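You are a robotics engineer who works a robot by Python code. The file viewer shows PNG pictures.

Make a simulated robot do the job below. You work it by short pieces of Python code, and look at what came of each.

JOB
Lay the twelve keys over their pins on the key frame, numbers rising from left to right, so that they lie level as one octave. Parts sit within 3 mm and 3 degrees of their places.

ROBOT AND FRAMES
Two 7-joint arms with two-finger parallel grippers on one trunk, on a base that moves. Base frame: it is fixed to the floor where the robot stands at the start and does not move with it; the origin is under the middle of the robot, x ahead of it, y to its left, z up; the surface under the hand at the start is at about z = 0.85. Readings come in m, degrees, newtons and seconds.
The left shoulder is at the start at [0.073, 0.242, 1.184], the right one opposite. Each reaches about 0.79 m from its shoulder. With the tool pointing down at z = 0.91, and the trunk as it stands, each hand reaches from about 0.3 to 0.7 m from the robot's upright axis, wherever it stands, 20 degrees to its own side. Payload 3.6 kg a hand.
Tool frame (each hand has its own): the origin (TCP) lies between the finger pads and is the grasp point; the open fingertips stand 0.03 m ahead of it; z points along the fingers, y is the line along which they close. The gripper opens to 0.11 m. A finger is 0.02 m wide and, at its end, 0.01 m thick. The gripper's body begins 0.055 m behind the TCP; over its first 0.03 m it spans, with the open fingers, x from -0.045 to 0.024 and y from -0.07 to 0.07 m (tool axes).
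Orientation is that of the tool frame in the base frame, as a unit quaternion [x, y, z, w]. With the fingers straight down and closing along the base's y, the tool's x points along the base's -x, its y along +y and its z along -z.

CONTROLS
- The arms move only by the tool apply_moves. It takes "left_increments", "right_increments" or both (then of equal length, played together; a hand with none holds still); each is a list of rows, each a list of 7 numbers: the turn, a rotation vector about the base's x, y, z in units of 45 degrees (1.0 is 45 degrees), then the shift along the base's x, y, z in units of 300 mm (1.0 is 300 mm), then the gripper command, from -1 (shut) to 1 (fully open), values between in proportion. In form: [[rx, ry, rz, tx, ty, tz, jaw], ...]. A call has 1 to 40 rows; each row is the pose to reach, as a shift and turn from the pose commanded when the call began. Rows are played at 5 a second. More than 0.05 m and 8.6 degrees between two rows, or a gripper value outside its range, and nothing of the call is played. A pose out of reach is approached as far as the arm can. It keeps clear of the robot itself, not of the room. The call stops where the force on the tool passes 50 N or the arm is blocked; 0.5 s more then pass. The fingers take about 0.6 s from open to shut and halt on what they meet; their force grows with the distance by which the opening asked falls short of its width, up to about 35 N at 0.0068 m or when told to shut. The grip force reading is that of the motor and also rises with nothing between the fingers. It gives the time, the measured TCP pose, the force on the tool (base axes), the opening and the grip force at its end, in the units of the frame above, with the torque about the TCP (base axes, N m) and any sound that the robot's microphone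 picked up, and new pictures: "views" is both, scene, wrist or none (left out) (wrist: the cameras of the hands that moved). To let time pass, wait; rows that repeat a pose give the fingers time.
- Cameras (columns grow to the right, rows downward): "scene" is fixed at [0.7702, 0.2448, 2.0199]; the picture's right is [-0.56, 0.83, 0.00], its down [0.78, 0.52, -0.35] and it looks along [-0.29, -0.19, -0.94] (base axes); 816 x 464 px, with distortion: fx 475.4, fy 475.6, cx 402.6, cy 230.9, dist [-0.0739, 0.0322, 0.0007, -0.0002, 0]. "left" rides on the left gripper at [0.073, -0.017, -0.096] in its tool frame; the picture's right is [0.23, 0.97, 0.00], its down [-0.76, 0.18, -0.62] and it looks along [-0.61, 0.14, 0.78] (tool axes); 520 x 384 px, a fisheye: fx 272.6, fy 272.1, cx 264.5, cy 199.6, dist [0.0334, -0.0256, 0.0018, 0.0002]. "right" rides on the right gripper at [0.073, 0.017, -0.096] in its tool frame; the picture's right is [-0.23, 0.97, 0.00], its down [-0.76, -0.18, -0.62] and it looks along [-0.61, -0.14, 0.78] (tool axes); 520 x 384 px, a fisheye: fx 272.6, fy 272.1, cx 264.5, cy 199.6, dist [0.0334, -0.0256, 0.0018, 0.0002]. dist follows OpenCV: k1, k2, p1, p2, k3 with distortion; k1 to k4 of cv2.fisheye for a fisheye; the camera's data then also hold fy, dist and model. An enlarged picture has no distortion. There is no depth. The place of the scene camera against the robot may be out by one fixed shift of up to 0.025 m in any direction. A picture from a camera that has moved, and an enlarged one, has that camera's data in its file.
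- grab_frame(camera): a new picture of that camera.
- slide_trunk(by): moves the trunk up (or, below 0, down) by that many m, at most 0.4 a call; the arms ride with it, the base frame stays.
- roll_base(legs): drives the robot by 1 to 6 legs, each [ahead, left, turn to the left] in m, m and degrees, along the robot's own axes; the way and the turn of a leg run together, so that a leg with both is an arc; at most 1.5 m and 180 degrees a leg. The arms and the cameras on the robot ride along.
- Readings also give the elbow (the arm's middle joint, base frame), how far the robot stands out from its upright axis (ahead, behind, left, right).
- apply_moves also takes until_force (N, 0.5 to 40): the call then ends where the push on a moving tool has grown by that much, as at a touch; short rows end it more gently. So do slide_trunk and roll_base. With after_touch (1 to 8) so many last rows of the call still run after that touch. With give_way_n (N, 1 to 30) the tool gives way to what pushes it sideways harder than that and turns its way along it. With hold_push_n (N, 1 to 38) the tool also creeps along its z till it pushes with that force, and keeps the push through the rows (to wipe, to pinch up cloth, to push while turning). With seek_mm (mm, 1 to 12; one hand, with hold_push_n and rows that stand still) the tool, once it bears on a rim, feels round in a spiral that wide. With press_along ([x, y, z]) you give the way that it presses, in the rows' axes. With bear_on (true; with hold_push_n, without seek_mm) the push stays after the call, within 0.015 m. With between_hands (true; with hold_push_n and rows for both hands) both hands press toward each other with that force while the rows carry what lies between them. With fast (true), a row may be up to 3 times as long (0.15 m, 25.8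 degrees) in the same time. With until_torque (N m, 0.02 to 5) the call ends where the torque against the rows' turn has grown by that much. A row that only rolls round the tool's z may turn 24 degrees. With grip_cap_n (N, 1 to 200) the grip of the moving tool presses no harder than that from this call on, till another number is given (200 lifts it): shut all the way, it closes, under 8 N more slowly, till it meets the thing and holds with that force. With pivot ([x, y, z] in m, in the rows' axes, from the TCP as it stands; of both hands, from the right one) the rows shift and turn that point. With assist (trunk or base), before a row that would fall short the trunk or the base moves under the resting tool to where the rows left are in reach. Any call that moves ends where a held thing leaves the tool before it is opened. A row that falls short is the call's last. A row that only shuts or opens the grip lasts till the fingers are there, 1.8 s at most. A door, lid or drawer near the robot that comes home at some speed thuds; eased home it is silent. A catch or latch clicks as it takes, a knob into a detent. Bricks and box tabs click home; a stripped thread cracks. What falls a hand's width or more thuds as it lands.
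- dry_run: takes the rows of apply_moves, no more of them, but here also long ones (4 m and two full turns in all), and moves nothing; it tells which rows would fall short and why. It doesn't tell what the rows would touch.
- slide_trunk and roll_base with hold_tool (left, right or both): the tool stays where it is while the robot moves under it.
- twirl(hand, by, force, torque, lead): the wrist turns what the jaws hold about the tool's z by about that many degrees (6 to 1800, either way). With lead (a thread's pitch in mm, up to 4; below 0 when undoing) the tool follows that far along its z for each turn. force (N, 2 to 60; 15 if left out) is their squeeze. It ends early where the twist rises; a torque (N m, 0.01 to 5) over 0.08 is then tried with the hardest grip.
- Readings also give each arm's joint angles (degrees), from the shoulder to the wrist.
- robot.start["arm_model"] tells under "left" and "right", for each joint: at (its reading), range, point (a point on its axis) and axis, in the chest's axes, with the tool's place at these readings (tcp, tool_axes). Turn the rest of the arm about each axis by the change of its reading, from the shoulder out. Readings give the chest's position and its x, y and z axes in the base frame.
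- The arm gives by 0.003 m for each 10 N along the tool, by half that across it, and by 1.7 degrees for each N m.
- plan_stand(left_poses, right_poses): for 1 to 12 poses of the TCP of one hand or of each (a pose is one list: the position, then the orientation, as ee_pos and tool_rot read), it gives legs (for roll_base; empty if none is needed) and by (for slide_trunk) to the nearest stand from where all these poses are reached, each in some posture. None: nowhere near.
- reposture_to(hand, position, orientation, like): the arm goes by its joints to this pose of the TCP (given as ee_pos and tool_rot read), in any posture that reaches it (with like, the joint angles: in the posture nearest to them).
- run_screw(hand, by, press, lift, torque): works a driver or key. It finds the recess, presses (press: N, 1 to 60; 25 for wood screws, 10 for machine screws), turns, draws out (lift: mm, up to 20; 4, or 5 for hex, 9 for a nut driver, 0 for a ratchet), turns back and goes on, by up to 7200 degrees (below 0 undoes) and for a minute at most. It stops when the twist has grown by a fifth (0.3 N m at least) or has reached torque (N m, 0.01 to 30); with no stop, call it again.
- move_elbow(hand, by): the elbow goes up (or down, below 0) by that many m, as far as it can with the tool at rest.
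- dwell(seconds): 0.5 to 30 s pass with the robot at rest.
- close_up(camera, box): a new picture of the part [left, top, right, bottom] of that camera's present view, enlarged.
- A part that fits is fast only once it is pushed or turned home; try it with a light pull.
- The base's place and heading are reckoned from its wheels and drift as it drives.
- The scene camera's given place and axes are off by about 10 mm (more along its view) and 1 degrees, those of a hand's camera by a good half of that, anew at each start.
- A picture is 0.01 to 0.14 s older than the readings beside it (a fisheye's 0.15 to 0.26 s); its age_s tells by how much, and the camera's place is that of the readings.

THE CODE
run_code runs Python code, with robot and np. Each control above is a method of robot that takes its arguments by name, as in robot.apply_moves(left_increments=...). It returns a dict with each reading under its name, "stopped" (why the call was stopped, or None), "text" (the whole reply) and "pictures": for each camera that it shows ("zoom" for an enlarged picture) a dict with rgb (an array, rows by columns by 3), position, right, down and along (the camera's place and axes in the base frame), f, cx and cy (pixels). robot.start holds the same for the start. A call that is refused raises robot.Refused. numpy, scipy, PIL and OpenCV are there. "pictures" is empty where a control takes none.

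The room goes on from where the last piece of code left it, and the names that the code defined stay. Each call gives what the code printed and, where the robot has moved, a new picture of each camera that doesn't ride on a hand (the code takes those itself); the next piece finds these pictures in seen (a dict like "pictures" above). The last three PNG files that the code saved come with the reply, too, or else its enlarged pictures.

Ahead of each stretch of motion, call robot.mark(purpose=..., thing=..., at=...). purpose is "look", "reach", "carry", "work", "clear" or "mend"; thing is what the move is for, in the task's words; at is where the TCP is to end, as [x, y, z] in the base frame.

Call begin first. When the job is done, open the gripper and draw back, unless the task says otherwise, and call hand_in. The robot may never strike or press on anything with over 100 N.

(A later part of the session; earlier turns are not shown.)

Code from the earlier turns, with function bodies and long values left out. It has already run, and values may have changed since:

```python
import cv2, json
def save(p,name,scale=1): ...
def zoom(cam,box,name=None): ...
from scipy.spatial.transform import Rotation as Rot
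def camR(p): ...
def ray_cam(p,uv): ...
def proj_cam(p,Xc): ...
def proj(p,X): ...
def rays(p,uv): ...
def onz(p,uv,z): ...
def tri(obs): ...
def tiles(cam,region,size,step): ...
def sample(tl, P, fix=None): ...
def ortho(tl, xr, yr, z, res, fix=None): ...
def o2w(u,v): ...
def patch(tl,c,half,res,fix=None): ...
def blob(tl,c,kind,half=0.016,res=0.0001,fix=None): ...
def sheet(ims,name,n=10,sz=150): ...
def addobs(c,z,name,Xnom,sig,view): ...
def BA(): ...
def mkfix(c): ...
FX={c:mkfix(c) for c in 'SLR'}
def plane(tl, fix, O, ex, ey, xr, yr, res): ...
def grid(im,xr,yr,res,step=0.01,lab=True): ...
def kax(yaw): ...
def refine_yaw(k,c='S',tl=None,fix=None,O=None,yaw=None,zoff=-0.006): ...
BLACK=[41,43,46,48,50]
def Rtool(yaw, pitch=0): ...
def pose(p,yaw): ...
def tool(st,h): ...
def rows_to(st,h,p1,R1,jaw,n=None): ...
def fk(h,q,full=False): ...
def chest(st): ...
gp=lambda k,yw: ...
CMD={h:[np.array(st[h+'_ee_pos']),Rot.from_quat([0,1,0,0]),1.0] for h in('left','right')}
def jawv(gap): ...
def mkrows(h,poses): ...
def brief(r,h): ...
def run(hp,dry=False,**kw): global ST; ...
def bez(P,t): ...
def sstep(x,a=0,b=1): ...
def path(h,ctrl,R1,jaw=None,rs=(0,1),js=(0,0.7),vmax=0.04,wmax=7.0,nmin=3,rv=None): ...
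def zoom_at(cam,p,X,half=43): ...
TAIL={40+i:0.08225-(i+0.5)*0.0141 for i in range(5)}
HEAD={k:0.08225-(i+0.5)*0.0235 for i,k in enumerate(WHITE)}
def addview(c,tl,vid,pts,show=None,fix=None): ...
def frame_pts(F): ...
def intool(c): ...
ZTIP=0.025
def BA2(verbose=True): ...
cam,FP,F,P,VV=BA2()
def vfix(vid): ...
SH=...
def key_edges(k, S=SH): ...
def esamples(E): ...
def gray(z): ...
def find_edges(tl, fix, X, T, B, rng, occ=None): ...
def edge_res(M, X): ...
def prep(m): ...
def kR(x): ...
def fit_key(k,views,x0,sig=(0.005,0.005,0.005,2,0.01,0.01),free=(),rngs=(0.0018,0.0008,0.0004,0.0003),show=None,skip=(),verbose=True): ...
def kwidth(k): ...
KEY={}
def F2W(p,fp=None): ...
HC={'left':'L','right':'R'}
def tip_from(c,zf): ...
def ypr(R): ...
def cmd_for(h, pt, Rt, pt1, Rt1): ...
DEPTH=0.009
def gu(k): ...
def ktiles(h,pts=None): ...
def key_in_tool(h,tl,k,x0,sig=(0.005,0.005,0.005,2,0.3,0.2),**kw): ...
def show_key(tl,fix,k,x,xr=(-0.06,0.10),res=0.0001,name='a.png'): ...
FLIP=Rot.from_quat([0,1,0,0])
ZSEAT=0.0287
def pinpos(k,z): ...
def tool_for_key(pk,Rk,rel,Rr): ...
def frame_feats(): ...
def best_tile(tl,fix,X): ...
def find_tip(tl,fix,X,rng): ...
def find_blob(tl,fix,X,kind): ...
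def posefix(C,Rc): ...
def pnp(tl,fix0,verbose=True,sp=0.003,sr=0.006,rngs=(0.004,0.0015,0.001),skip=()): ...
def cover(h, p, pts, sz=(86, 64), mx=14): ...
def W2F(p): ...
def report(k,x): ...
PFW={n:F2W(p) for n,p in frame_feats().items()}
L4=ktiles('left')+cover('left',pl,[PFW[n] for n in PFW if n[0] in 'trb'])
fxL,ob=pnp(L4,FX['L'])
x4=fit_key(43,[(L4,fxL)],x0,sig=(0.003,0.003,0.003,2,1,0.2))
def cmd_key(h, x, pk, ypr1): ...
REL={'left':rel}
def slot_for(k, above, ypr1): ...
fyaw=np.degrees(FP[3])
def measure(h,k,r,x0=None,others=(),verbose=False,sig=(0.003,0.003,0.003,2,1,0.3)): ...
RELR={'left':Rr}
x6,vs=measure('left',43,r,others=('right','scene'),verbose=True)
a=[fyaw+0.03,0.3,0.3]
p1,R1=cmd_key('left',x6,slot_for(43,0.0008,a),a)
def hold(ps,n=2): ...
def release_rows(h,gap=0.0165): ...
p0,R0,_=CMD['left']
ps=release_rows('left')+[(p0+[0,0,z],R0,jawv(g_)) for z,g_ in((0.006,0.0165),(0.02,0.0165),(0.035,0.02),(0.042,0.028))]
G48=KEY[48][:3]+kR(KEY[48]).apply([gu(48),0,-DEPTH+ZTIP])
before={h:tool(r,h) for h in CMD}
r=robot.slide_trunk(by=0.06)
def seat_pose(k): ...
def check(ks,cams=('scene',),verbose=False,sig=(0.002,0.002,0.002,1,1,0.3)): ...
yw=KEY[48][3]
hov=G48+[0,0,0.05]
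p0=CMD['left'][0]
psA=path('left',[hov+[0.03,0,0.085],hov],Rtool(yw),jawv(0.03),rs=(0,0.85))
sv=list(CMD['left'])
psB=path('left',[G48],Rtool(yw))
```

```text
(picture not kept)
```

```python
ZSEAT=0.0293; DONE=[43]
hov=G48+[0,0,0.03]
ps=hold(path('left',[hov+[0.02,0,0.1],hov],Rtool(yw),jawv(0.028),rs=(0,0.85)))
print(run({'left':ps},dry=True))
robot.mark(purpose='reach',thing='key 48',at=list(map(float,G48)))
r=run({'left':ps},views='wrist'); save(r['pictures']['left'],'a.png',2)
def look_key(h,k,x0=None):
    c=HC[h]; tl=ktiles(h); x0=KEY[k] if x0 is None else x0
    x,rel,Rr=key_in_tool(h,tl,k,x0,sig=(0.005,0.005,0.005,2,0.3,0.2),rngs=(0.004,0.002,0.0008,0.0004,0.0003))
    pt,Rt=tip_from(c,FX[c](tl[0])); print('   key-scene',((x[:3]-x0[:3])*1000).round(2),'tip-cmd',((pt-CMD[h][0]-CMD[h][1].apply([0,0,ZTIP]))*1000).round(2),(ypr(Rt)-ypr(CMD[h][1])).round(2))
    return tl,x,pt,Rt
tl,x,pt,Rt=look_key('left',48); show_key(tl,FX['L'],48,x,name='b.png')
```

```text
every row is in reach
left t 20.8 stop None pos [0.2452, 0.0816, 0.9286] rot [0.631, 0.776, 0.002, 0.0] F [1.1, 0.9, -0.4] T [-0.01, 0.0, 0.0] gap 0.0274 grip 0.1 q [82.2, 25.2, -108.4, 136.2, 94.8, -99.8, 67.2]
   > left joints allow a turn about the tool's z of: [240.0, -40.0]
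   cmd [0.2456 0.0818 0.9282] err mm [-0.3572 -0.1878  0.3926] deg [ 0.1774 -0.145   0.3119]
48 pos [0.2433 0.101  0.8824] ypr [-78.46   0.04   0.25] sd [0.02 0.03 0.09] [0.01 0.05 0.09] {}
     {'be': (12, 0.2), 'bs': (28, 0.1), 'lab': (10, -0.4), 'se': (6, -0.1), 'ss': (10, -1.4), 'tf': (18, -0.1), 'tr': (69, -0.2)} mad 0.24
   tip [0.2458 0.0847 0.9036] [-78.2128  -0.0582   0.1464]  key from tip (mm) [-16.49   0.85 -21.25] ypr [-0.25  0.1   0.1 ]
   key-scene [0.95 3.55 0.19] tip-cmd [0.26 2.88 0.43] [ 0.33 -0.06  0.15]
at 21 s; pictures: scene, a.png, b.png
```

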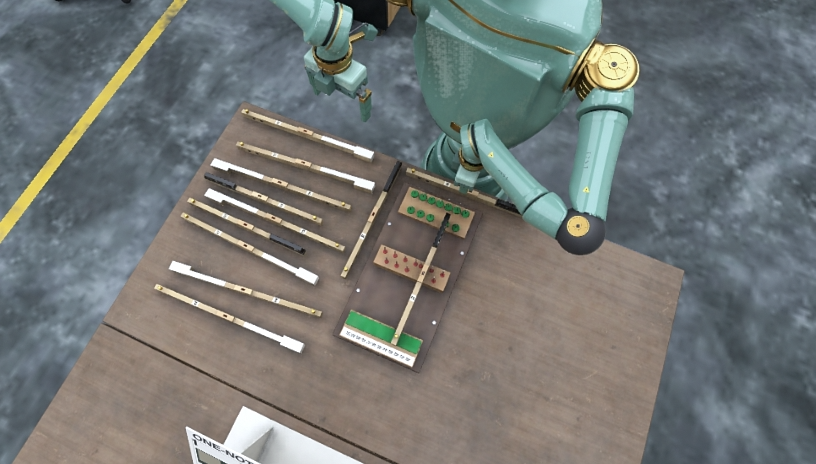

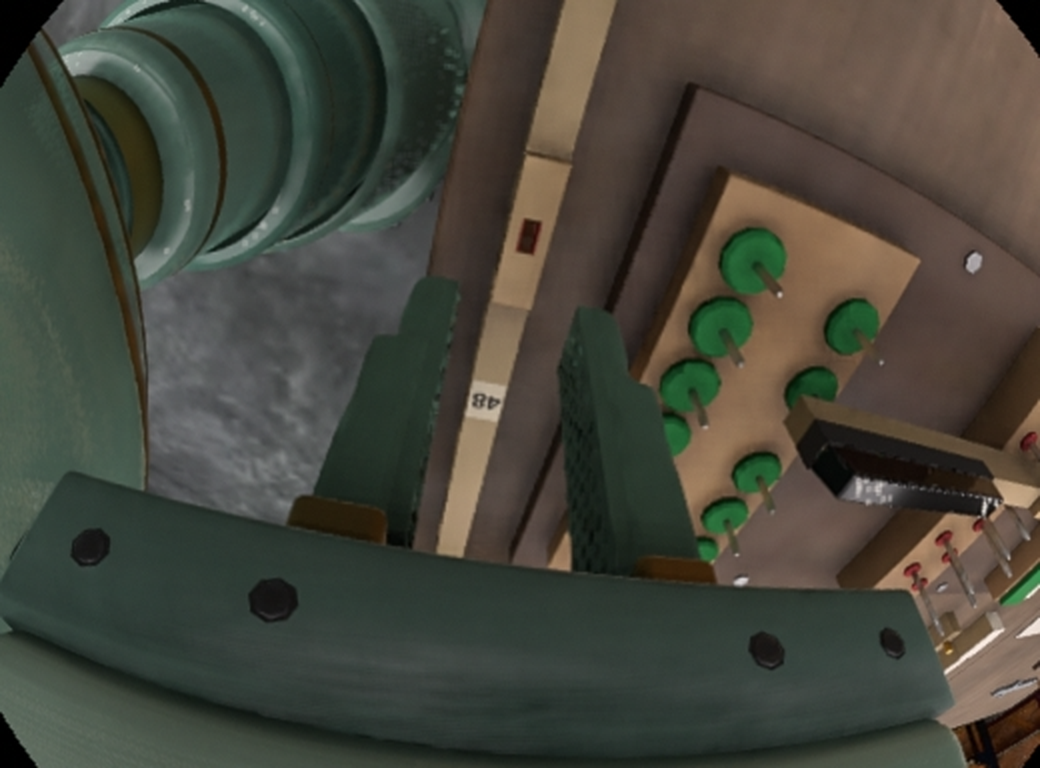

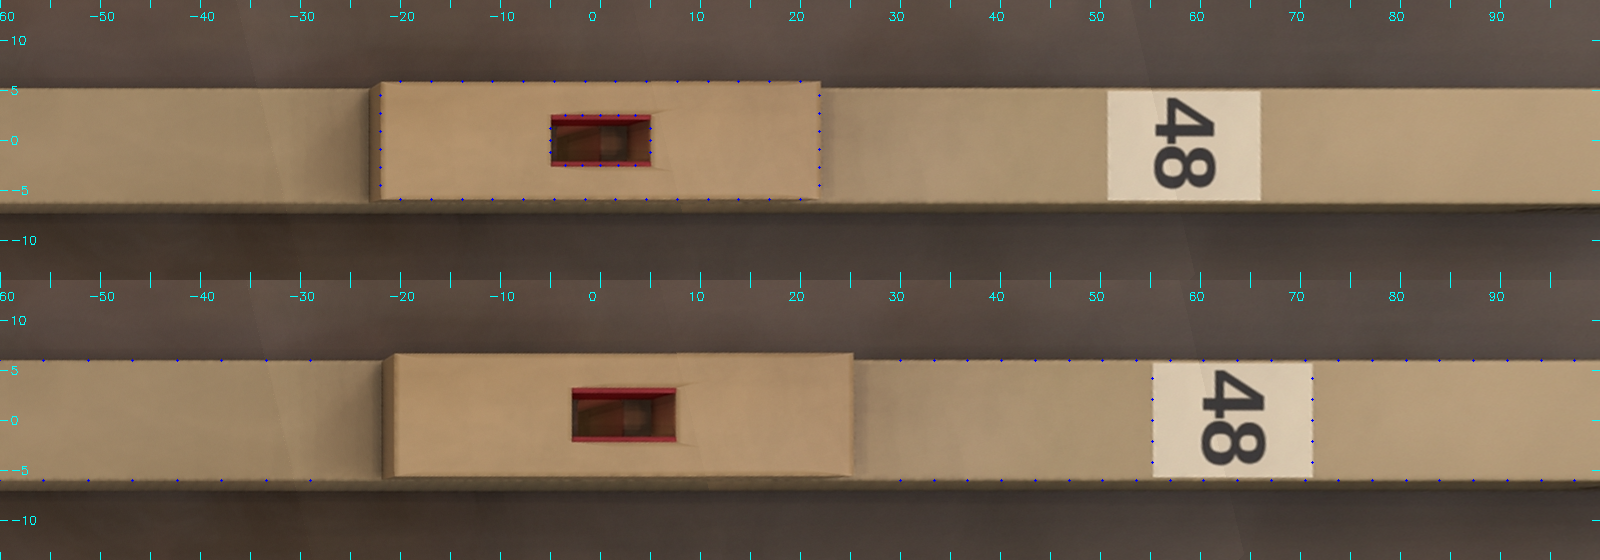

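```python
SH['sw']=0.0026
YOFF={'left':-0.22,'right':0.0}
def grip(h,k,x,pt,Rt,u=None,depth=DEPTH,gap=0.024):
    u=gu(k) if u is None else u
    tgt=x[:3]+kR(x).apply([u,0,-depth]); y0=ypr(Rt); dy=(x[3]-YOFF[h]-y0[0]+90)%180-90
    p1,R1=cmd_for(h,pt,Rt,tgt,Rot.from_euler('z',dy,degrees=True)*Rt)
    print('   step',((p1-CMD[h][0])*1000).round(2),round(dy,2))
    ps=path(h,[p1+[0,0,0.015],p1],R1,jawv(gap),rs=(0,0.6),vmax=0.02)
    ps+=[(p1,R1,jawv(gap-0.004)),(p1,R1,-1),(p1,R1,-1),(p1,R1,-1)]
    robot.mark(purpose='reach',thing='key %d'%k,at=list(map(float,p1)))
    r=run({h:ps}); tl=ktiles(h); x2,rel,Rr=key_in_tool(h,tl,k,x,rngs=(0.003,0.0015,0.0008,0.0004,0.0003)); REL[h]=rel; RELR[h]=Rr
    show_key(tl,FX[HC[h]],k,x2,xr=(-0.08,0.08)); return r,x2
r,x2=grip('left',48,x,pt,Rt)
```

```text
step [  0.75   0.68 -30.23] -0.03
left t 23.3 stop None pos [0.2474, 0.0831, 0.9] rot [0.631, 0.776, 0.002, -0.001] F [-0.2, 0.8, 0.9] T [0.02, 0.02, -0.03] gap 0.0115 grip 35.2 q [77.1, 25.9, -109.4, 132.9, 89.5, -99.4, 64.3]
   > left joints allow a turn about the tool's z of: [230.0, -60.0]
   cmd [0.2463 0.0825 0.898 ] err mm [1.0948 0.6351 2.0176] deg [ 0.2499 -0.0564  0.3394]
48 pos [0.2435 0.1012 0.8824] ypr [-78.57  -0.01  -0.19] sd [0.01 0.03 0.08] [0.01 0.05 0.08] {}
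     {'be': (11, -0.0), 'bs': (21, 0.1), 'lab': (5, -0.4), 'se': (6, 0.8), 'ss': (10, -0.2), 'tf': (17, -0.0), 'tr': (27, 0.0)} mad 0.25
   tip [0.2468 0.0853 0.8738] [-78.2853  -0.1468  -0.0169]  key from tip (mm) [-16.23   0.03   8.58] ypr [-0.29  0.14 -0.17]
at 23 s; pictures: scene, a.png
```

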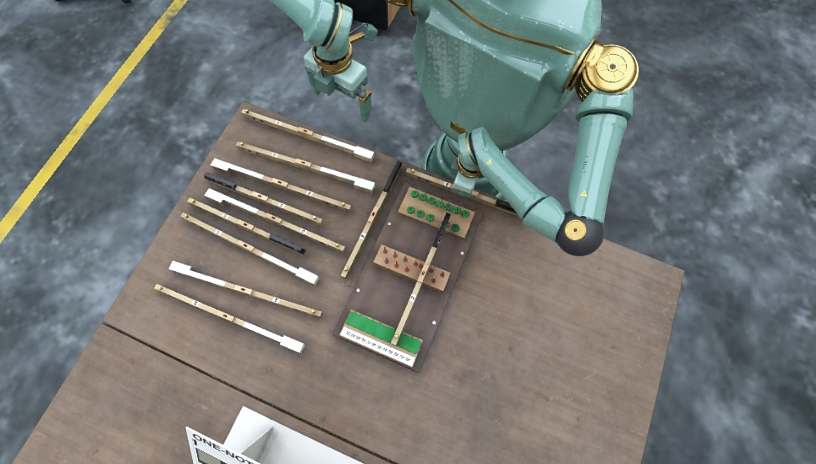

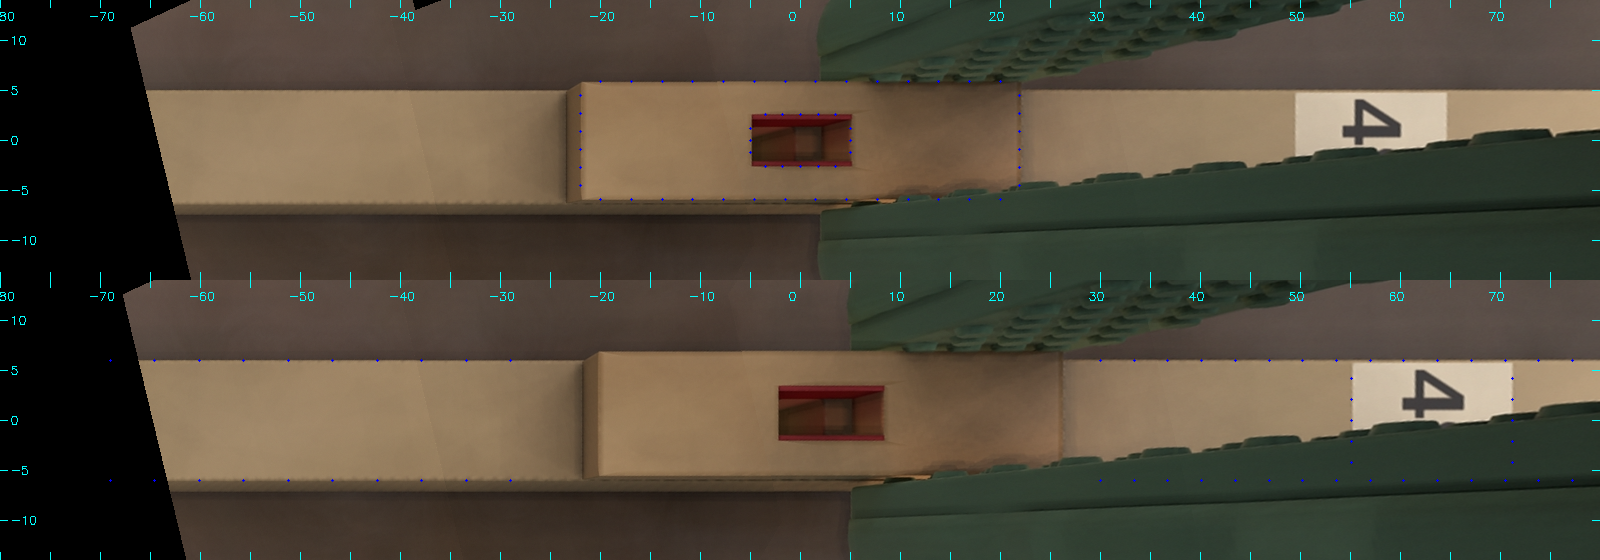

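```python
def key_cloud(k):
    fr,re=(-0.169,0.178) if k in BLACK else (-0.201,0.2); P=[]
    for u in np.linspace(fr,re,41):
        top=0.007 if (k in BLACK and u<-0.07) or u>re-0.03 else (0 if abs(u)<0.025 else -0.004)
        vs=(HEAD[k]-TAIL[k]-0.011,HEAD[k]-TAIL[k]+0.011) if (k not in BLACK and u<-0.148) else (-0.006,0.006)
        P+=[(u,v,top) for v in vs]
    return np.array(P)
def obstacles(skip):
    P=[F2W(p)+[0,0,0.002] for n,p in frame_feats().items() if n[0] in 'tf']
    P+=[F2W([u,v,0.002]) for u in(-0.19,-0.15,-0.11,-0.013,0.036,0.165,0.2,0.23) for v in np.linspace(-0.09,0.09,10)]
    for k in range(40,52):
        if k==skip: continue
        x=seat_pose(k) if k in DONE else KEY[k]; P+=list(x[:3]+kR(x).apply(key_cloud(k)))
    return np.array(P)
BASE=np.zeros(2)
def clearance(h,k,ps,margin=0.015):
    O=obstacles(k); C=key_cloud(k)*[1,1,0]+[0,0,-0.028]; out=[]; rad=[]
    for p,R,_ in ps:
        Rh=R*FLIP.inv(); X=p+R.apply([0,0,ZTIP])+Rh.apply(REL[h])+(Rh*RELR[h]).apply(C)
        d=np.linalg.norm(X[:,None,:2]-O[None,:,:2],axis=2)<margin; dz=np.where(d,X[:,None,2]-O[None,:,2],1); out.append(min(dz.min(),X[:,2].min()-0.8542)); rad.append(np.linalg.norm(X[:,:2]-BASE,axis=1).min())
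    print('clear mm',(np.array(out)*1000).round().astype(int),'axis dist',round(min(rad),3))
OFF={'left':(np.array([-0.0006,-0.0007,0.0008]),Rot.from_euler('ZYX',[-0.06,-0.25,0],degrees=True)),'right':(np.zeros(3),Rot.identity())}
def carry_plan(h,k,above=0.042,pitch=0.4,up=(0.16,0.075),rs=(0.2,0.9),mid=None):
    a=[np.degrees(FP[3]),pitch,0]; Rr=RELR[h]
    p1,R1=tool_for_key(slot_for(k,above,a),kR(np.r_[0,0,0,a]),REL[h],Rr)
    tip=p1+R1.apply([0,0,ZTIP])-OFF[h][0]; R1=OFF[h][1].inv()*R1; p1=tip-R1.apply([0,0,ZTIP]); p0=CMD[h][0]
    ps=hold(path(h,[p0+[0,0,up[0]*0.6],p0+[0,0,up[0]]]+(mid or [])+[p1+[0,0,up[1]],p1],R1,rs=rs,vmax=0.035,wmax=6.5))
    clearance(h,k,ps); print(len(ps),run({h:ps},dry=True)); return ps
RELR['left']=Rot.from_euler('ZYX',[-0.27,-0.25,0.1],degrees=True)
ps=carry_plan('left',48,up=(0.16,0.09),rs=(0.3,0.92))
print(np.array([np.r_[p[0],ypr(p[1])[0]] for p in ps]))
```

```text
clear mm [12 37 69 62 66 75 56 60 62 64 65 65 65 64 62 60 56 50 38 19  5  5  5] axis dist 0.252
23 every row is in reach
[[  0.2464   0.0825   0.9115 -78.5716]
 [  0.2475   0.0823   0.936  -78.5716]
 [  0.2547   0.0817   0.9679 -78.5716]
 [  0.2723   0.08     0.9953 -78.5716]
 [  0.2969   0.0776   1.0142 -75.769 ]
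 [  0.3171   0.0757   1.0237 -69.6775]
 [  0.3343   0.074    1.0294 -63.5859]
 [  0.35     0.0725   1.0332 -57.4944]
 [  0.3647   0.0711   1.0358 -51.4029]
 [  0.3788   0.0698   1.0375 -45.3114]
 [  0.3926   0.0684   1.0386 -39.2199]
 [  0.4063   0.0671   1.039  -33.1284]
 [  0.42     0.0658   1.0388 -27.0369]
 [  0.4339   0.0645   1.038  -20.9454]
 [  0.4482   0.0631   1.0365 -14.8538]
 [  0.4632   0.0617   1.034   -8.7623]
 [  0.4793   0.0601   1.0302  -2.6708]
 [  0.4972   0.0584   1.0239   3.4207]
 [  0.5185   0.0564   1.0118   9.5122]
 [  0.5334   0.055    0.993   10.5627]
 [  0.536    0.0547   0.9798  10.5627]
 [  0.536    0.0547   0.9798  10.5627]
 [  0.536    0.0547   0.9798  10.5627]]
at 23 s; pictures: scene
```

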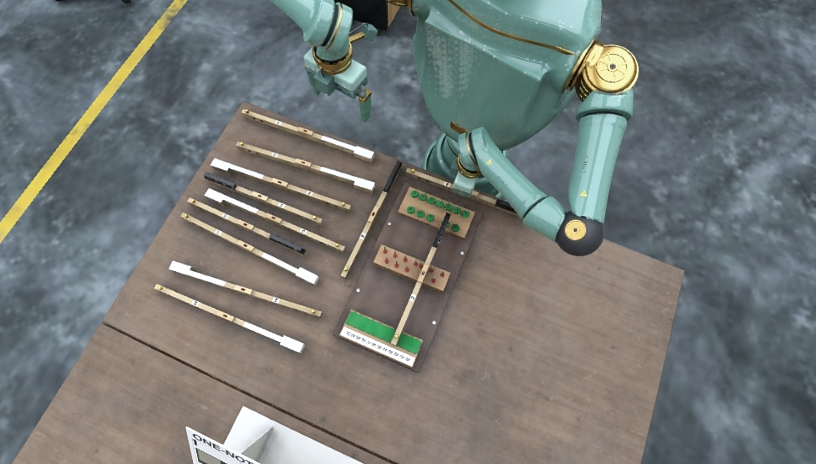

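```python
robot.mark(purpose='carry',thing='key 48',at=list(map(float,ps[-1][0])))
r=run({'left':ps},views='wrist')
x,vs=measure('left',48,r,others=('scene',)); save(r['pictures']['left'],'a.png',2)
```

```text
left t 28.0 stop None pos [0.5366, 0.0532, 0.9806] rot [-0.093, 0.996, -0.002, -0.001] F [0.0, 0.5, -1.3] T [0.01, 0.0, 0.0] gap 0.0115 grip 35.2 q [95.1, 12.0, -104.2, 71.3, 121.2, -90.8, 96.3]
   > left joints allow a turn about the tool's z of: [280.0, -100.0]
   cmd [0.536  0.0547 0.9798] err mm [ 0.6048 -1.5141  0.8314] deg [-0.167   0.0085  0.1062]
pnp shift [ 1.24  0.14 -0.61] [0.04 0.03 0.07] sd [0.11 0.13 0.1 ] [0.04 0.03 0.02] r40:0.01 r41:0.04 r44:0.21 r45:0.02 r46:0.08 r49:0.06 r50:0.03 r51:0.12 b0:0.01 b1:0.12 b2:0.20 t40:0.10 t41:0.12 f41:0.05 t42:0.08 t43:0.07 t44:0.06 t45:0.05 t46:0.10 t47:0.10 t49:0.30 t50:0.23 t51:0.19
   KEY 48 hole-pin [ 0.29 -0.9 ] top-pin [ 0.21 -0.65] front-pin [ 0.29 -1.32] above seat 42.40 front 41.95 ypr [ 0.16  0.17 -0.52]
   KEY 48 hole-pin [ 0.39 -0.91] top-pin [ 0.27 -0.63] front-pin [ 0.39 -1.29] above seat 42.24 front 41.59 ypr [ 0.14  0.24 -0.58]
   tip [0.5359 0.0535 0.9559] tip-cmd [-0.08 -1.21  1.12] [ 0.05  0.16 -0.08] in hand [-16.2    0.02   8.47] [-0.24  0.18 -0.44]
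at 28 s; pictures: scene, a.png
```

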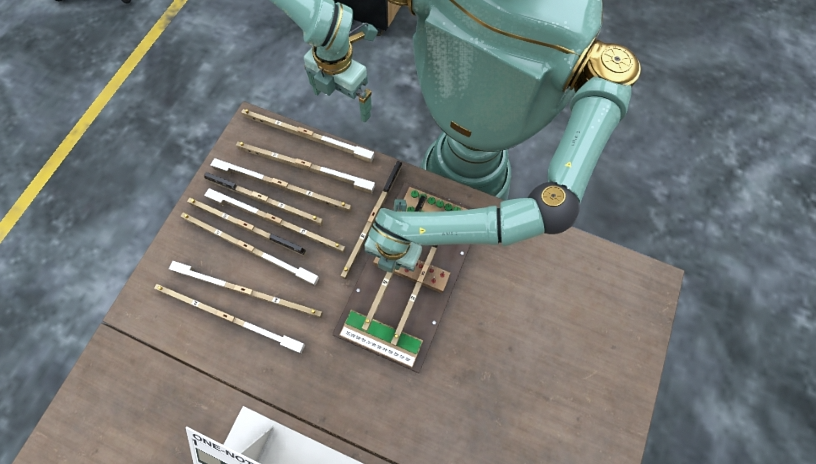

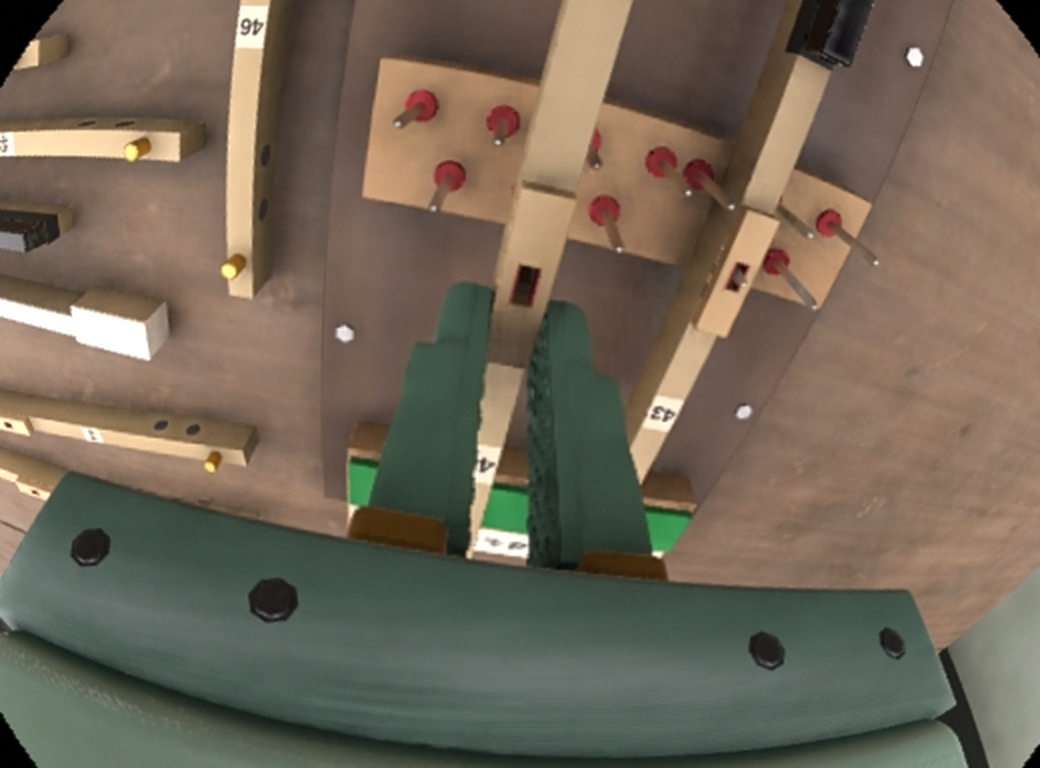

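```python
_key_edges=key_edges
BOT=[0]
def key_edges(k,S=SH):
    E=_key_edges(k,S); h=kwidth(k)/2; o=-0.022 if k in BLACK else 0
    if BOT[0]:
        sg=BOT[0]
        E+=[('bot',(-0.10,sg*h,-0.0281),(0.10,sg*h,-0.0281),70,(0,0,1))]
    return E
def side_view(tl,fx,k,x,sg,name='a.png'):
    R=kR(x); xr=(-0.09,0.09); yr=(-0.05,0.005)
    save(grid(plane(tl,fx,x[:3]+R.apply([0,sg*kwidth(k)/2,0]),R.apply([1,0,0]),R.apply([0,0,1]),xr,yr,0.00015),xr,yr,0.00015),name)
side_view(*vs[0],48,x,-1)
R=kR(x); xr=(-0.08,0.03); yr=(-0.012,0.012)
save(grid(plane(*vs[0],x[:3]+R.apply([0,0,-0.0281]),R.apply([1,0,0]),R.apply([0,1,0]),xr,yr,0.00007),xr,yr,0.00007,0.002),'b.png')
```

```text
at 28 s; pictures: a.png, b.png
```

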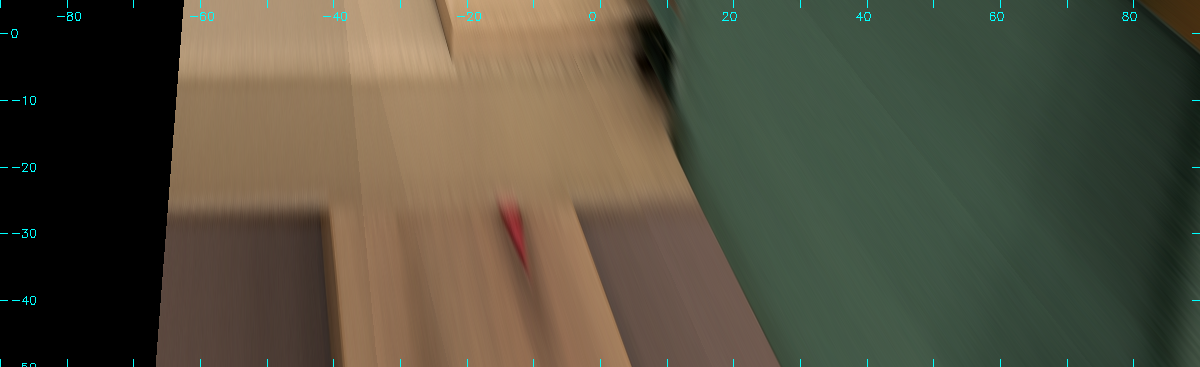

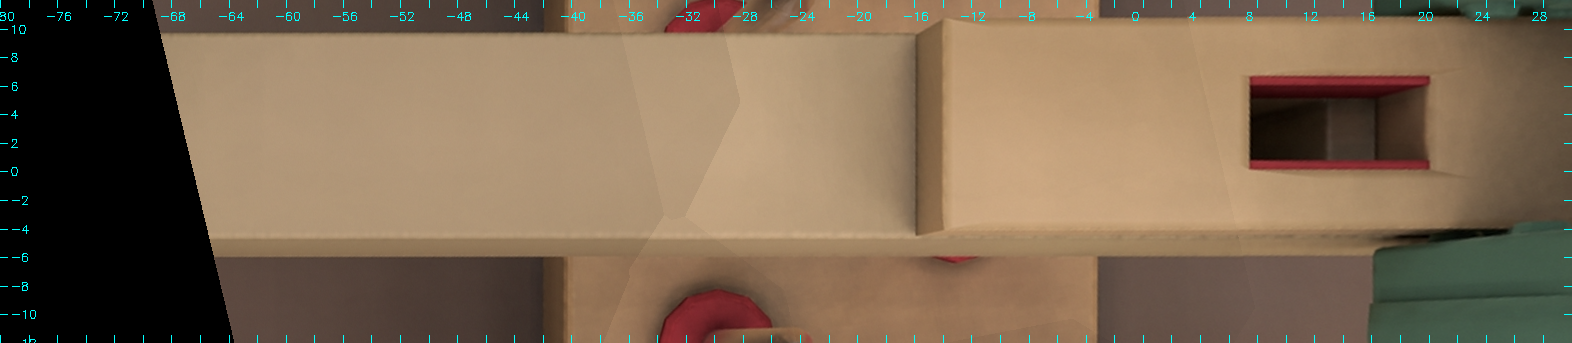

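```python
def key_edges(k,S=SH):
    E=_key_edges(k,S); h=kwidth(k)/2
    if BOT[0]: E+=[('bot',(-0.12,BOT[0]*h,-0.0281),(0.12,BOT[0]*h,-0.0281),90,(0,-2*BOT[0],0))]
    return E
def find_edges(tl,fix,X,T,B,rng,occ=None):
    zs=[fix(z) for z in tl]; best=np.full(len(X),-1.0); bi=np.full(len(X),-1)
    for j,z in enumerate(zs):
        Xc=(X-z['position'])@camR(z); uv=proj_cam(z,Xc); H,W=z['rgb'].shape[:2]
        m=np.minimum(np.minimum(uv[:,0],W-1-uv[:,0]),np.minimum(uv[:,1],H-1-uv[:,1]))
        s_=np.where((m>14)&(Xc[:,2]>0),z['f']*(1+0.3*np.minimum(m,100)/100),-1); k=s_>best; best[k]=s_[k]; bi[k]=j
    out=[]
    for i in np.where(bi>=0)[0]:
        z=zs[bi[i]]; nb=np.linalg.norm(B[i]); anyp=nb>1.5
        if anyp and (rng>0.0009 or np.linalg.norm(X[i]-z['position'])>0.22): continue
        uv,a,b=proj(z,[X[i],X[i]+T[i]*0.001,X[i]+B[i]/nb*0.001])
        t=a-uv; lt=np.linalg.norm(t); t/=lt; n=np.array([-t[1],t[0]]); sb=(b-uv)@n
        if sb<0: n=-n
        ppm=abs(sb); R=max(2.5,(min(rng,0.00055) if anyp else rng)*1000*ppm); ss=np.arange(-R-2,R+2.01,0.5); tt=np.linspace(-1,1,7)*max(2,0.6*lt)
        G=uv+ss[:,None,None]*n+tt[None,:,None]*t; mx,my=G[...,0].astype(np.float32),G[...,1].astype(np.float32)
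        pr=cv2.remap(gray(tl[bi[i]]),mx,my,cv2.INTER_LINEAR,borderMode=cv2.BORDER_REPLICATE).mean(1)
        col=cv2.remap(z['rgb'],mx,my,cv2.INTER_LINEAR,borderMode=cv2.BORDER_REPLICATE).mean(1)
        if ((col[:,1]>col[:,0]+10)&(col[:,2]>col[:,0]+3)).any(): continue
        d=np.convolve(pr,[1,1,0,-1,-1],'same')[3:-3]/3; s2=ss[3:-3]
        if anyp: d=abs(d)
        j=np.argmax(d)
        if j==0 or j==len(d)-1 or d[j]<3: continue
        off=0.5*(d[j-1]-d[j+1])/(d[j-1]-2*d[j]+d[j+1]); out.append((i,z,uv+n*(s2[j]+off*0.5),n,d[j]))
    return out
_fit_key=fit_key
def fit_key(k,views,x0,**kw):
    z=views[0][1](views[0][0][0]); v=kR(x0).inv().apply(z['position']-np.array(x0[:3]))
    BOT[0]=int(np.sign(v[1])) if (np.linalg.norm(v)<0.22 and abs(v[1])>0.01) else 0
    return _fit_key(k,views,x0,**kw)
x=fit_key(48,vs,x*[1,1,1,1,1,0],sig=(0.003,0.003,0.003,2,1,0.4)); report(48,x)
xx=fit_key(43,[(L4,fxL)],x4,sig=(0.003,0.003,0.003,2,1,0.4))
```

```text
48 pos [0.52   0.0505 0.9643] ypr [10.38  0.26 -0.33] sd [0.02 0.01 0.06] [0.01 0.04 0.02] {}
     {'be': (11, -0.0), 'bot': (26, -0.1), 'bs': (21, 0.4), 'lab': (15, -0.2), 'rear': (4, 0.6), 'se': (6, 0.9), 'ss': (12, -0.3), 'tf': (17, 0.1), 'tr': (84, -0.2)} mad 0.21
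   KEY 48 hole-pin [ 0.4 -0.8] top-pin [ 0.27 -0.64] front-pin [ 0.4 -1.2] above seat 42.23 front 41.53 ypr [ 0.15  0.26 -0.33]
43 pos [0.5066 0.1177 0.9709] ypr [9.87 0.58 0.16] sd [0.03 0.01 0.07] [0.01 0.05 0.02] {}
     {'be': (11, -0.1), 'bot': (31, 0.0), 'bs': (20, 0.3), 'lab': (5, -0.5), 'se': (6, 0.8), 'ss': (10, -0.3), 'tf': (17, -0.2), 'tr': (15, -0.3)} mad 0.21
at 28 s; pictures: none, as the robot has not moved
```

```python
def insert(h,k,x,above=0.0004,pitch=0.25,uf=4,others=()):
    a=[np.degrees(FP[3]),pitch,0]; cur=W2F(x[:3])[2]-ZSEAT
    p1,R1=cmd_key(h,x,slot_for(k,above,a),a); j=CMD[h][2]; ps=[]
    print('   step',((p1-CMD[h][0])*1000).round(2),(ypr(R1)-ypr(CMD[h][1])).round(2))
    hs=[a_ for a_ in(0.040,0.038,0.0355,0.032,0.027,0.022,0.017,0.0125,0.009,0.0055,0.0025) if above+0.0012<a_<cur-0.0005]
    for a_ in hs+[above]: ps.append((p1+[0,0,a_-above],R1,j))
    robot.mark(purpose='carry',thing='key %d'%k,at=list(map(float,p1)))
    r=run({h:hold(ps)},views='wrist',until_force=uf)
    if r['stopped']: r=robot.dwell(seconds=0.5); brief(r,h)
    x2,vs=measure(h,k,r,others=others); save(r['pictures'][h] if h in r['pictures'] else robot.grab_frame(camera=h)['pictures'][h],'a.png',2)
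    return r,x2,vs
r,x,vs=insert('left',48,x)
```

```text
step [ -0.48   0.43 -41.83] [-0.15 -0.01  0.33]
left t 31.6 stop None pos [0.5356, 0.0538, 0.9393] rot [-0.093, 0.996, 0.001, -0.004] F [0.5, -2.9, 0.9] T [-0.05, -0.1, 0.01] gap 0.0115 grip 34.7 q [90.5, 10.9, -105.0, 68.4, 116.9, -87.4, 94.1]
   > left joints allow a turn about the tool's z of: [270.0, -100.0]
   cmd [0.5355 0.0551 0.9379] err mm [ 0.0819 -1.3405  1.3608] deg [-0.1781  0.3152  0.2553]
pnp shift [ 1.11 -0.99 -0.06] [-0.01 -0.01  0.08] sd [0.1 0.1 0.1] [0.04 0.04 0.02] r40:0.01 r44:0.08 r45:0.05 r46:0.05 r49:0.09 r50:0.08 r51:0.07 b0:0.04 b1:0.13 b2:0.27 t40:0.14 t41:0.16 t42:0.11 t43:0.13 t44:0.10 t45:0.03 t46:0.11 t47:0.08 t48:0.13 t49:0.17 t50:0.18 t51:0.14
   KEY 48 hole-pin [-0.46  0.26] top-pin [-0.47  0.23] front-pin [-0.45 -0.21] above seat 0.62 front 0.54 ypr [0.18 0.03 0.06]
   tip [0.535  0.0543 0.9141] tip-cmd [-0.42 -0.98  1.13] [ 0.15  0.02 -0.05] in hand [-16.27  -0.02   8.63] [-0.15  0.11 -0.16]
at 32 s; pictures: scene, a.png
```

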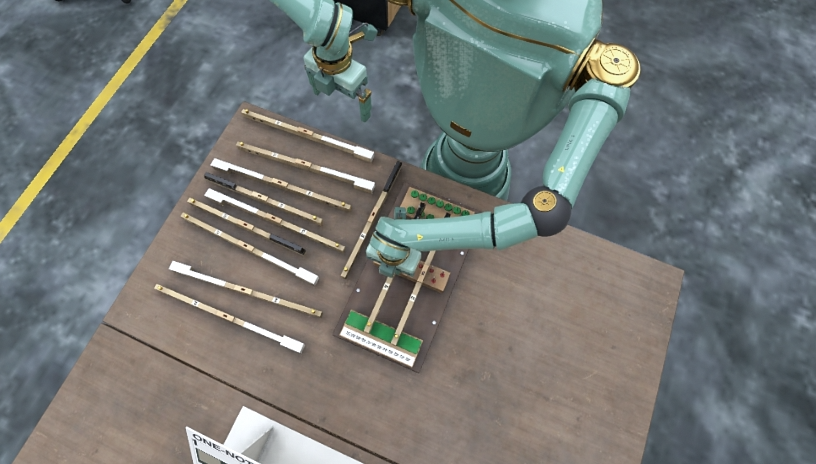

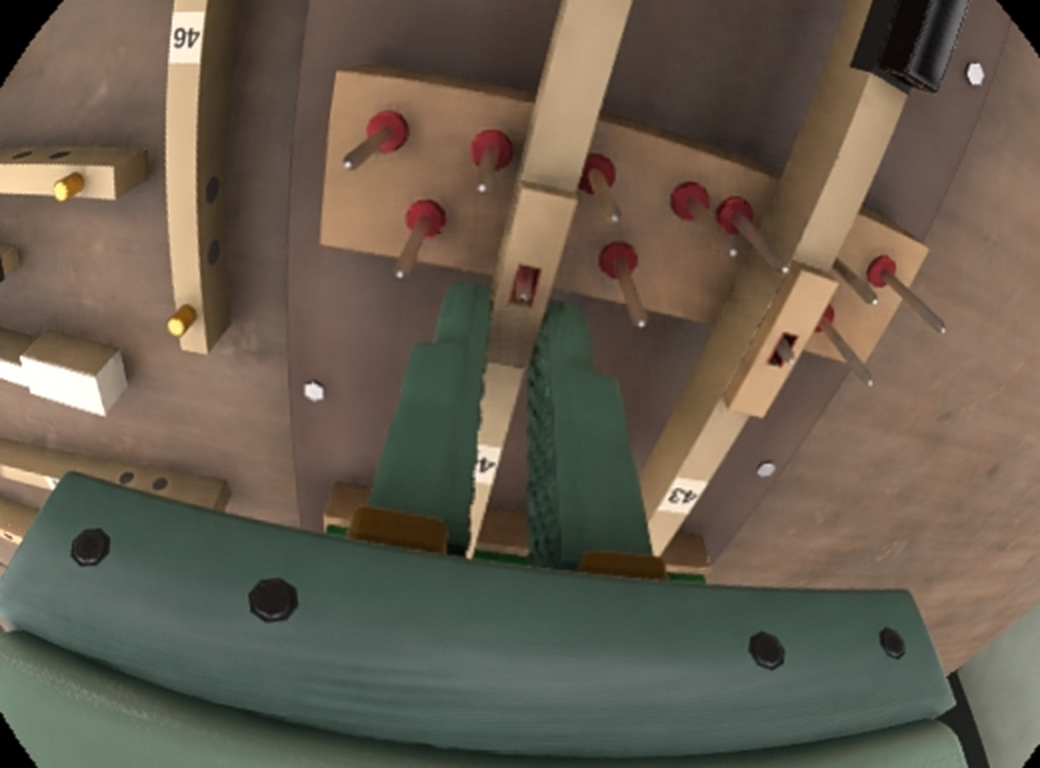

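```python
DONE.append(48)
def leave(h,ctrl,R1,jaw,gap=0.0165,rs=(0.1,0.9),js=(0.15,0.6),vmax=0.04,rv=None):
    # open a little, rise straight past the pins, then flow on along ctrl
    p0,R0,j0=CMD[h]; j=jawv(gap); ps=[(p0,R0,j)]*3+[(p0+[0,0,0.005],R0,j)]
    CMD[h]=[p0+[0,0,0.005],R0,j]
    try: ps+=path(h,[p0+[0,0,0.06],p0+[0,0,0.09]]+list(ctrl),R1,jaw,rs=rs,js=js,vmax=vmax,rv=rv)
    finally: CMD[h]=[p0,R0,j0]
    return ps
def gpos(k,u=None,depth=DEPTH): return KEY[k][:3]+kR(KEY[k]).apply([gu(k) if u is None else u,0,-depth+ZTIP])
park=np.array([0.37,0.37,1.10])
pl_=leave('left',[park+[0.1,-0.15,0],park],Rtool(10),jawv(0.03))
hov=gpos(46)+[0,0,0.03]
pr_=path('right',[hov+[0,0,0.12],hov],Rtool(KEY[46][3]),jawv(0.028))
pr_=[tuple(CMD['right'])]*7+hold(pr_); pl_=hold(pl_,len(pr_)-len(pl_))
print(len(pl_),len(pr_),[round(float(np.linalg.norm(a[0]-b[0])),2) for a,b in zip(pl_,pr_)],run({'left':pl_,'right':pr_},dry=True))
print(np.array([p[0] for p in pl_[:10]]))
```

```text
20 20 [0.4, 0.4, 0.4, 0.4, 0.39, 0.37, 0.37, 0.36, 0.35, 0.34, 0.35, 0.36, 0.37, 0.4, 0.43, 0.46, 0.48, 0.48, 0.48, 0.48] every row is in reach
[[0.5355 0.0551 0.9379]
 [0.5355 0.0551 0.9379]
 [0.5355 0.0551 0.9379]
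 [0.5355 0.0551 0.9429]
 [0.5354 0.0554 0.9584]
 [0.5331 0.0609 0.9855]
 [0.5239 0.0824 1.0143]
 [0.5112 0.1109 1.0347]
 [0.4969 0.1416 1.0505]
 [0.4816 0.1732 1.0633]]
at 32 s; pictures: scene
```

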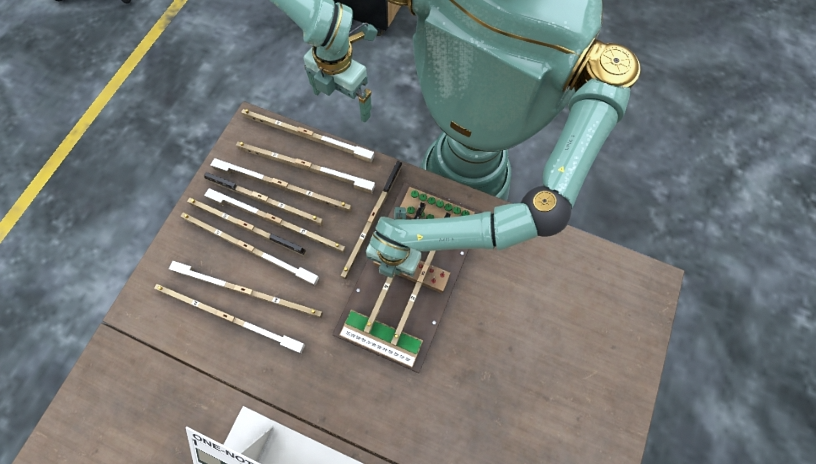

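```python
pl_=leave('left',[park+[0.1,-0.15,0],park],Rtool(10),jawv(0.03))
robot.mark(purpose='clear',thing='key 48',at=list(map(float,park)))
r=run({'left':pl_})
pr_=hold(path('right',[hov+[0,0,0.12],hov],Rtool(KEY[46][3]),jawv(0.028)))
robot.mark(purpose='reach',thing='key 46',at=list(map(float,gpos(46))))
r=run({'right':pr_},views='wrist'); save(r['pictures']['right'],'a.png',2)
tl,x,pt,Rt=look_key('right',46); show_key(tl,FX['R'],46,x,name='b.png')
vs=check([48])
```

```text
left t 35.9 stop None pos [0.3682, 0.3689, 1.1024] rot [-0.087, 0.996, -0.001, 0.003] F [0.3, 0.3, 0.0] T [-0.01, 0.03, 0.04] gap 0.03 grip 0.1 q [117.8, 79.4, -105.3, 122.5, 134.3, -113.9, 90.3]
   > left joints allow a turn about the tool's z of: [270.0, -80.0]
   cmd [0.37 0.37 1.1 ] err mm [-1.8 -1.1  2.4] deg [-0.0842 -0.3525 -0.0158]
right t 38.8 stop None pos [0.4511, -0.0744, 0.9277] rot [-0.083, 0.997, 0.001, 0.0] F [0.6, 0.3, -0.5] T [-0.01, -0.02, 0.01] gap 0.028 grip 0.1 q [87.9, 22.4, -103.1, 95.1, -124.9, 88.9, -141.1]
   > right joints allow a turn about the tool's z of: [340.0, -40.0]
   cmd [ 0.4515 -0.0738  0.9282] err mm [-0.4033 -0.5782 -0.476 ] deg [ 0.1141  0.0097 -0.1987]
46 pos [ 0.4361 -0.0783  0.8827] ypr [ 9.78  0.21 -0.05] sd [0.03 0.01 0.09] [0.01 0.05 0.02] {}
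     {'be': (12, -0.8), 'bot': (57, -0.1), 'bs': (28, -0.0), 'lab': (10, -0.4), 'se': (6, -0.0), 'ss': (10, -0.1), 'tf': (17, -0.0), 'tr': (64, -0.1)} mad 0.13
   tip [ 0.4524 -0.0762  0.9026] [9.7372 0.1139 0.0657]  key from tip (mm) [-16.49   0.62 -19.79] ypr [ 0.04  0.1  -0.12]
   key-scene [ 0.37 -1.8   0.56] tip-cmd [ 0.92 -2.35 -0.62] [0.02 0.11 0.07]
   KEY 48 hole-pin [-0.41  0.12] top-pin [-0.58  0.1 ] front-pin [-0.41 -0.43] above seat -1.03 front -1.98 ypr [0.21 0.35 0.04]
at 39 s; pictures: scene, a.png, b.png
```

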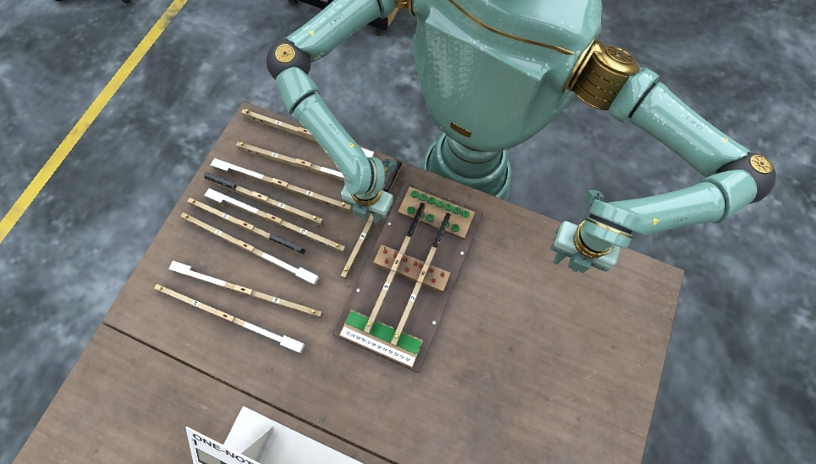

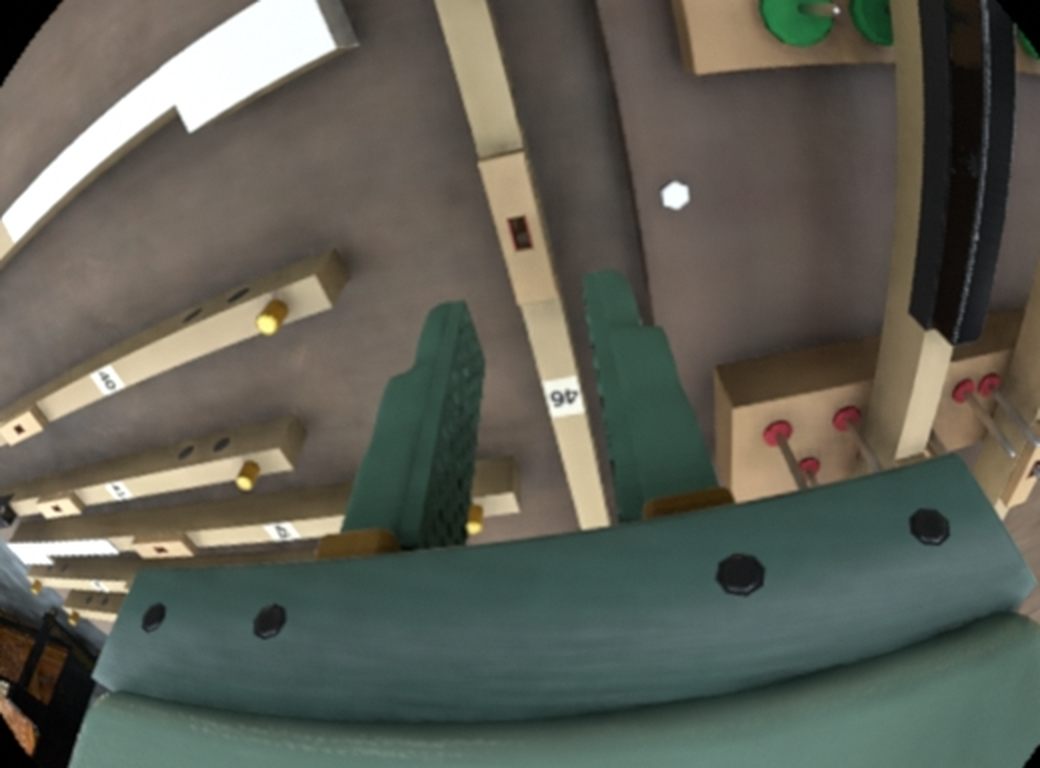

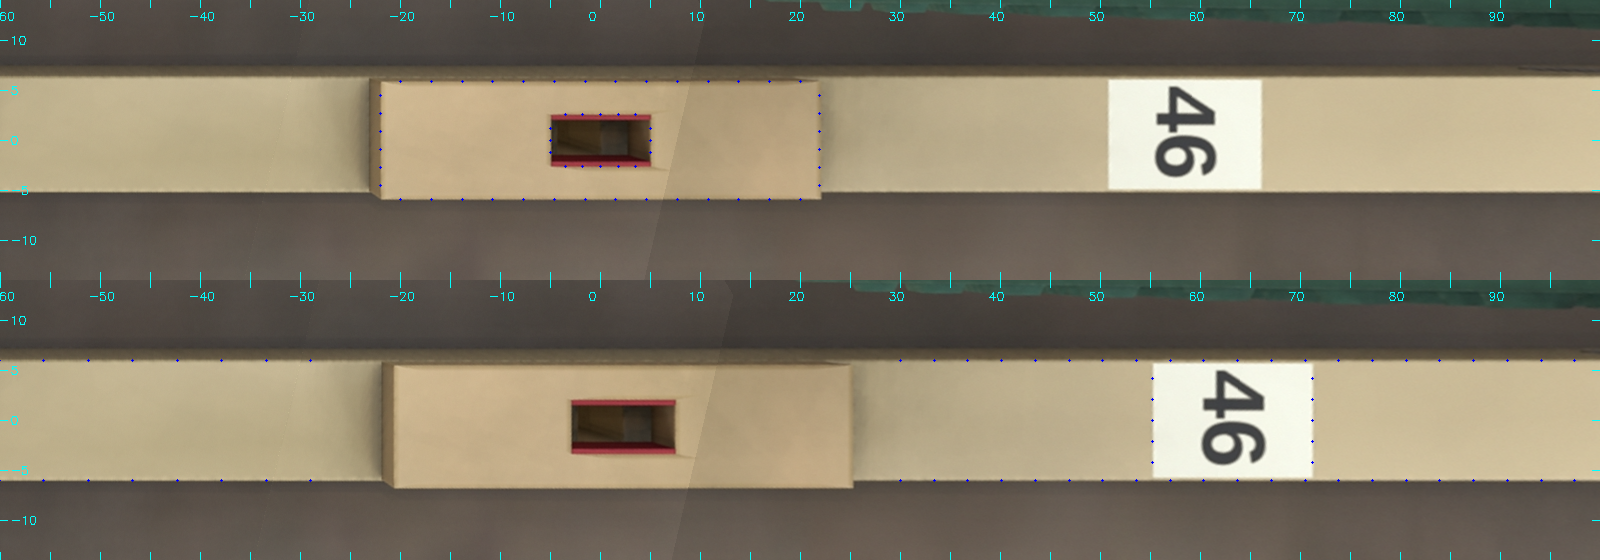

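```python
r,x2=grip('right',46,x,pt,Rt)
ps=carry_plan('right',46,up=(0.13,0.06))
```

```text
step [ -0.52   0.57 -28.76] 0.04
right t 41.3 stop None pos [0.451, -0.0733, 0.8983] rot [-0.083, 0.997, 0.001, -0.003] F [0.3, 0.5, -1.0] T [0.01, -0.04, 0.02] gap 0.0117 grip 35.4 q [84.9, 21.4, -104.3, 92.6, -126.2, 86.1, -140.4]
   > right joints allow a turn about the tool's z of: [330.0, -40.0]
   cmd [ 0.451  -0.0733  0.8994] err mm [ 0.0184 -0.0448 -1.1136] deg [ 0.0849  0.3521 -0.2384]
46 pos [ 0.435  -0.0773  0.8827] ypr [9.72 0.06 0.12] sd [0.03 0.01 0.07] [0.01 0.05 0.02] {}
     {'be': (7, 0.1), 'bot': (30, -0.0), 'bs': (19, -0.0), 'lab': (3, -0.3), 'se': (6, 0.9), 'ss': (10, -0.2), 'tf': (17, -0.1), 'tr': (15, -0.1)} mad 0.15
   tip [ 0.4504 -0.0746  0.8736] [ 9.5611 -0.0921  0.0913]  key from tip (mm) [-15.61  -0.09   9.12] ypr [0.16 0.15 0.02]
clear mm [14 38 69 95 70 43 42 34 19  6  6  6] axis dist 0.286
12 every row is in reach
at 41 s; pictures: scene, a.png
```

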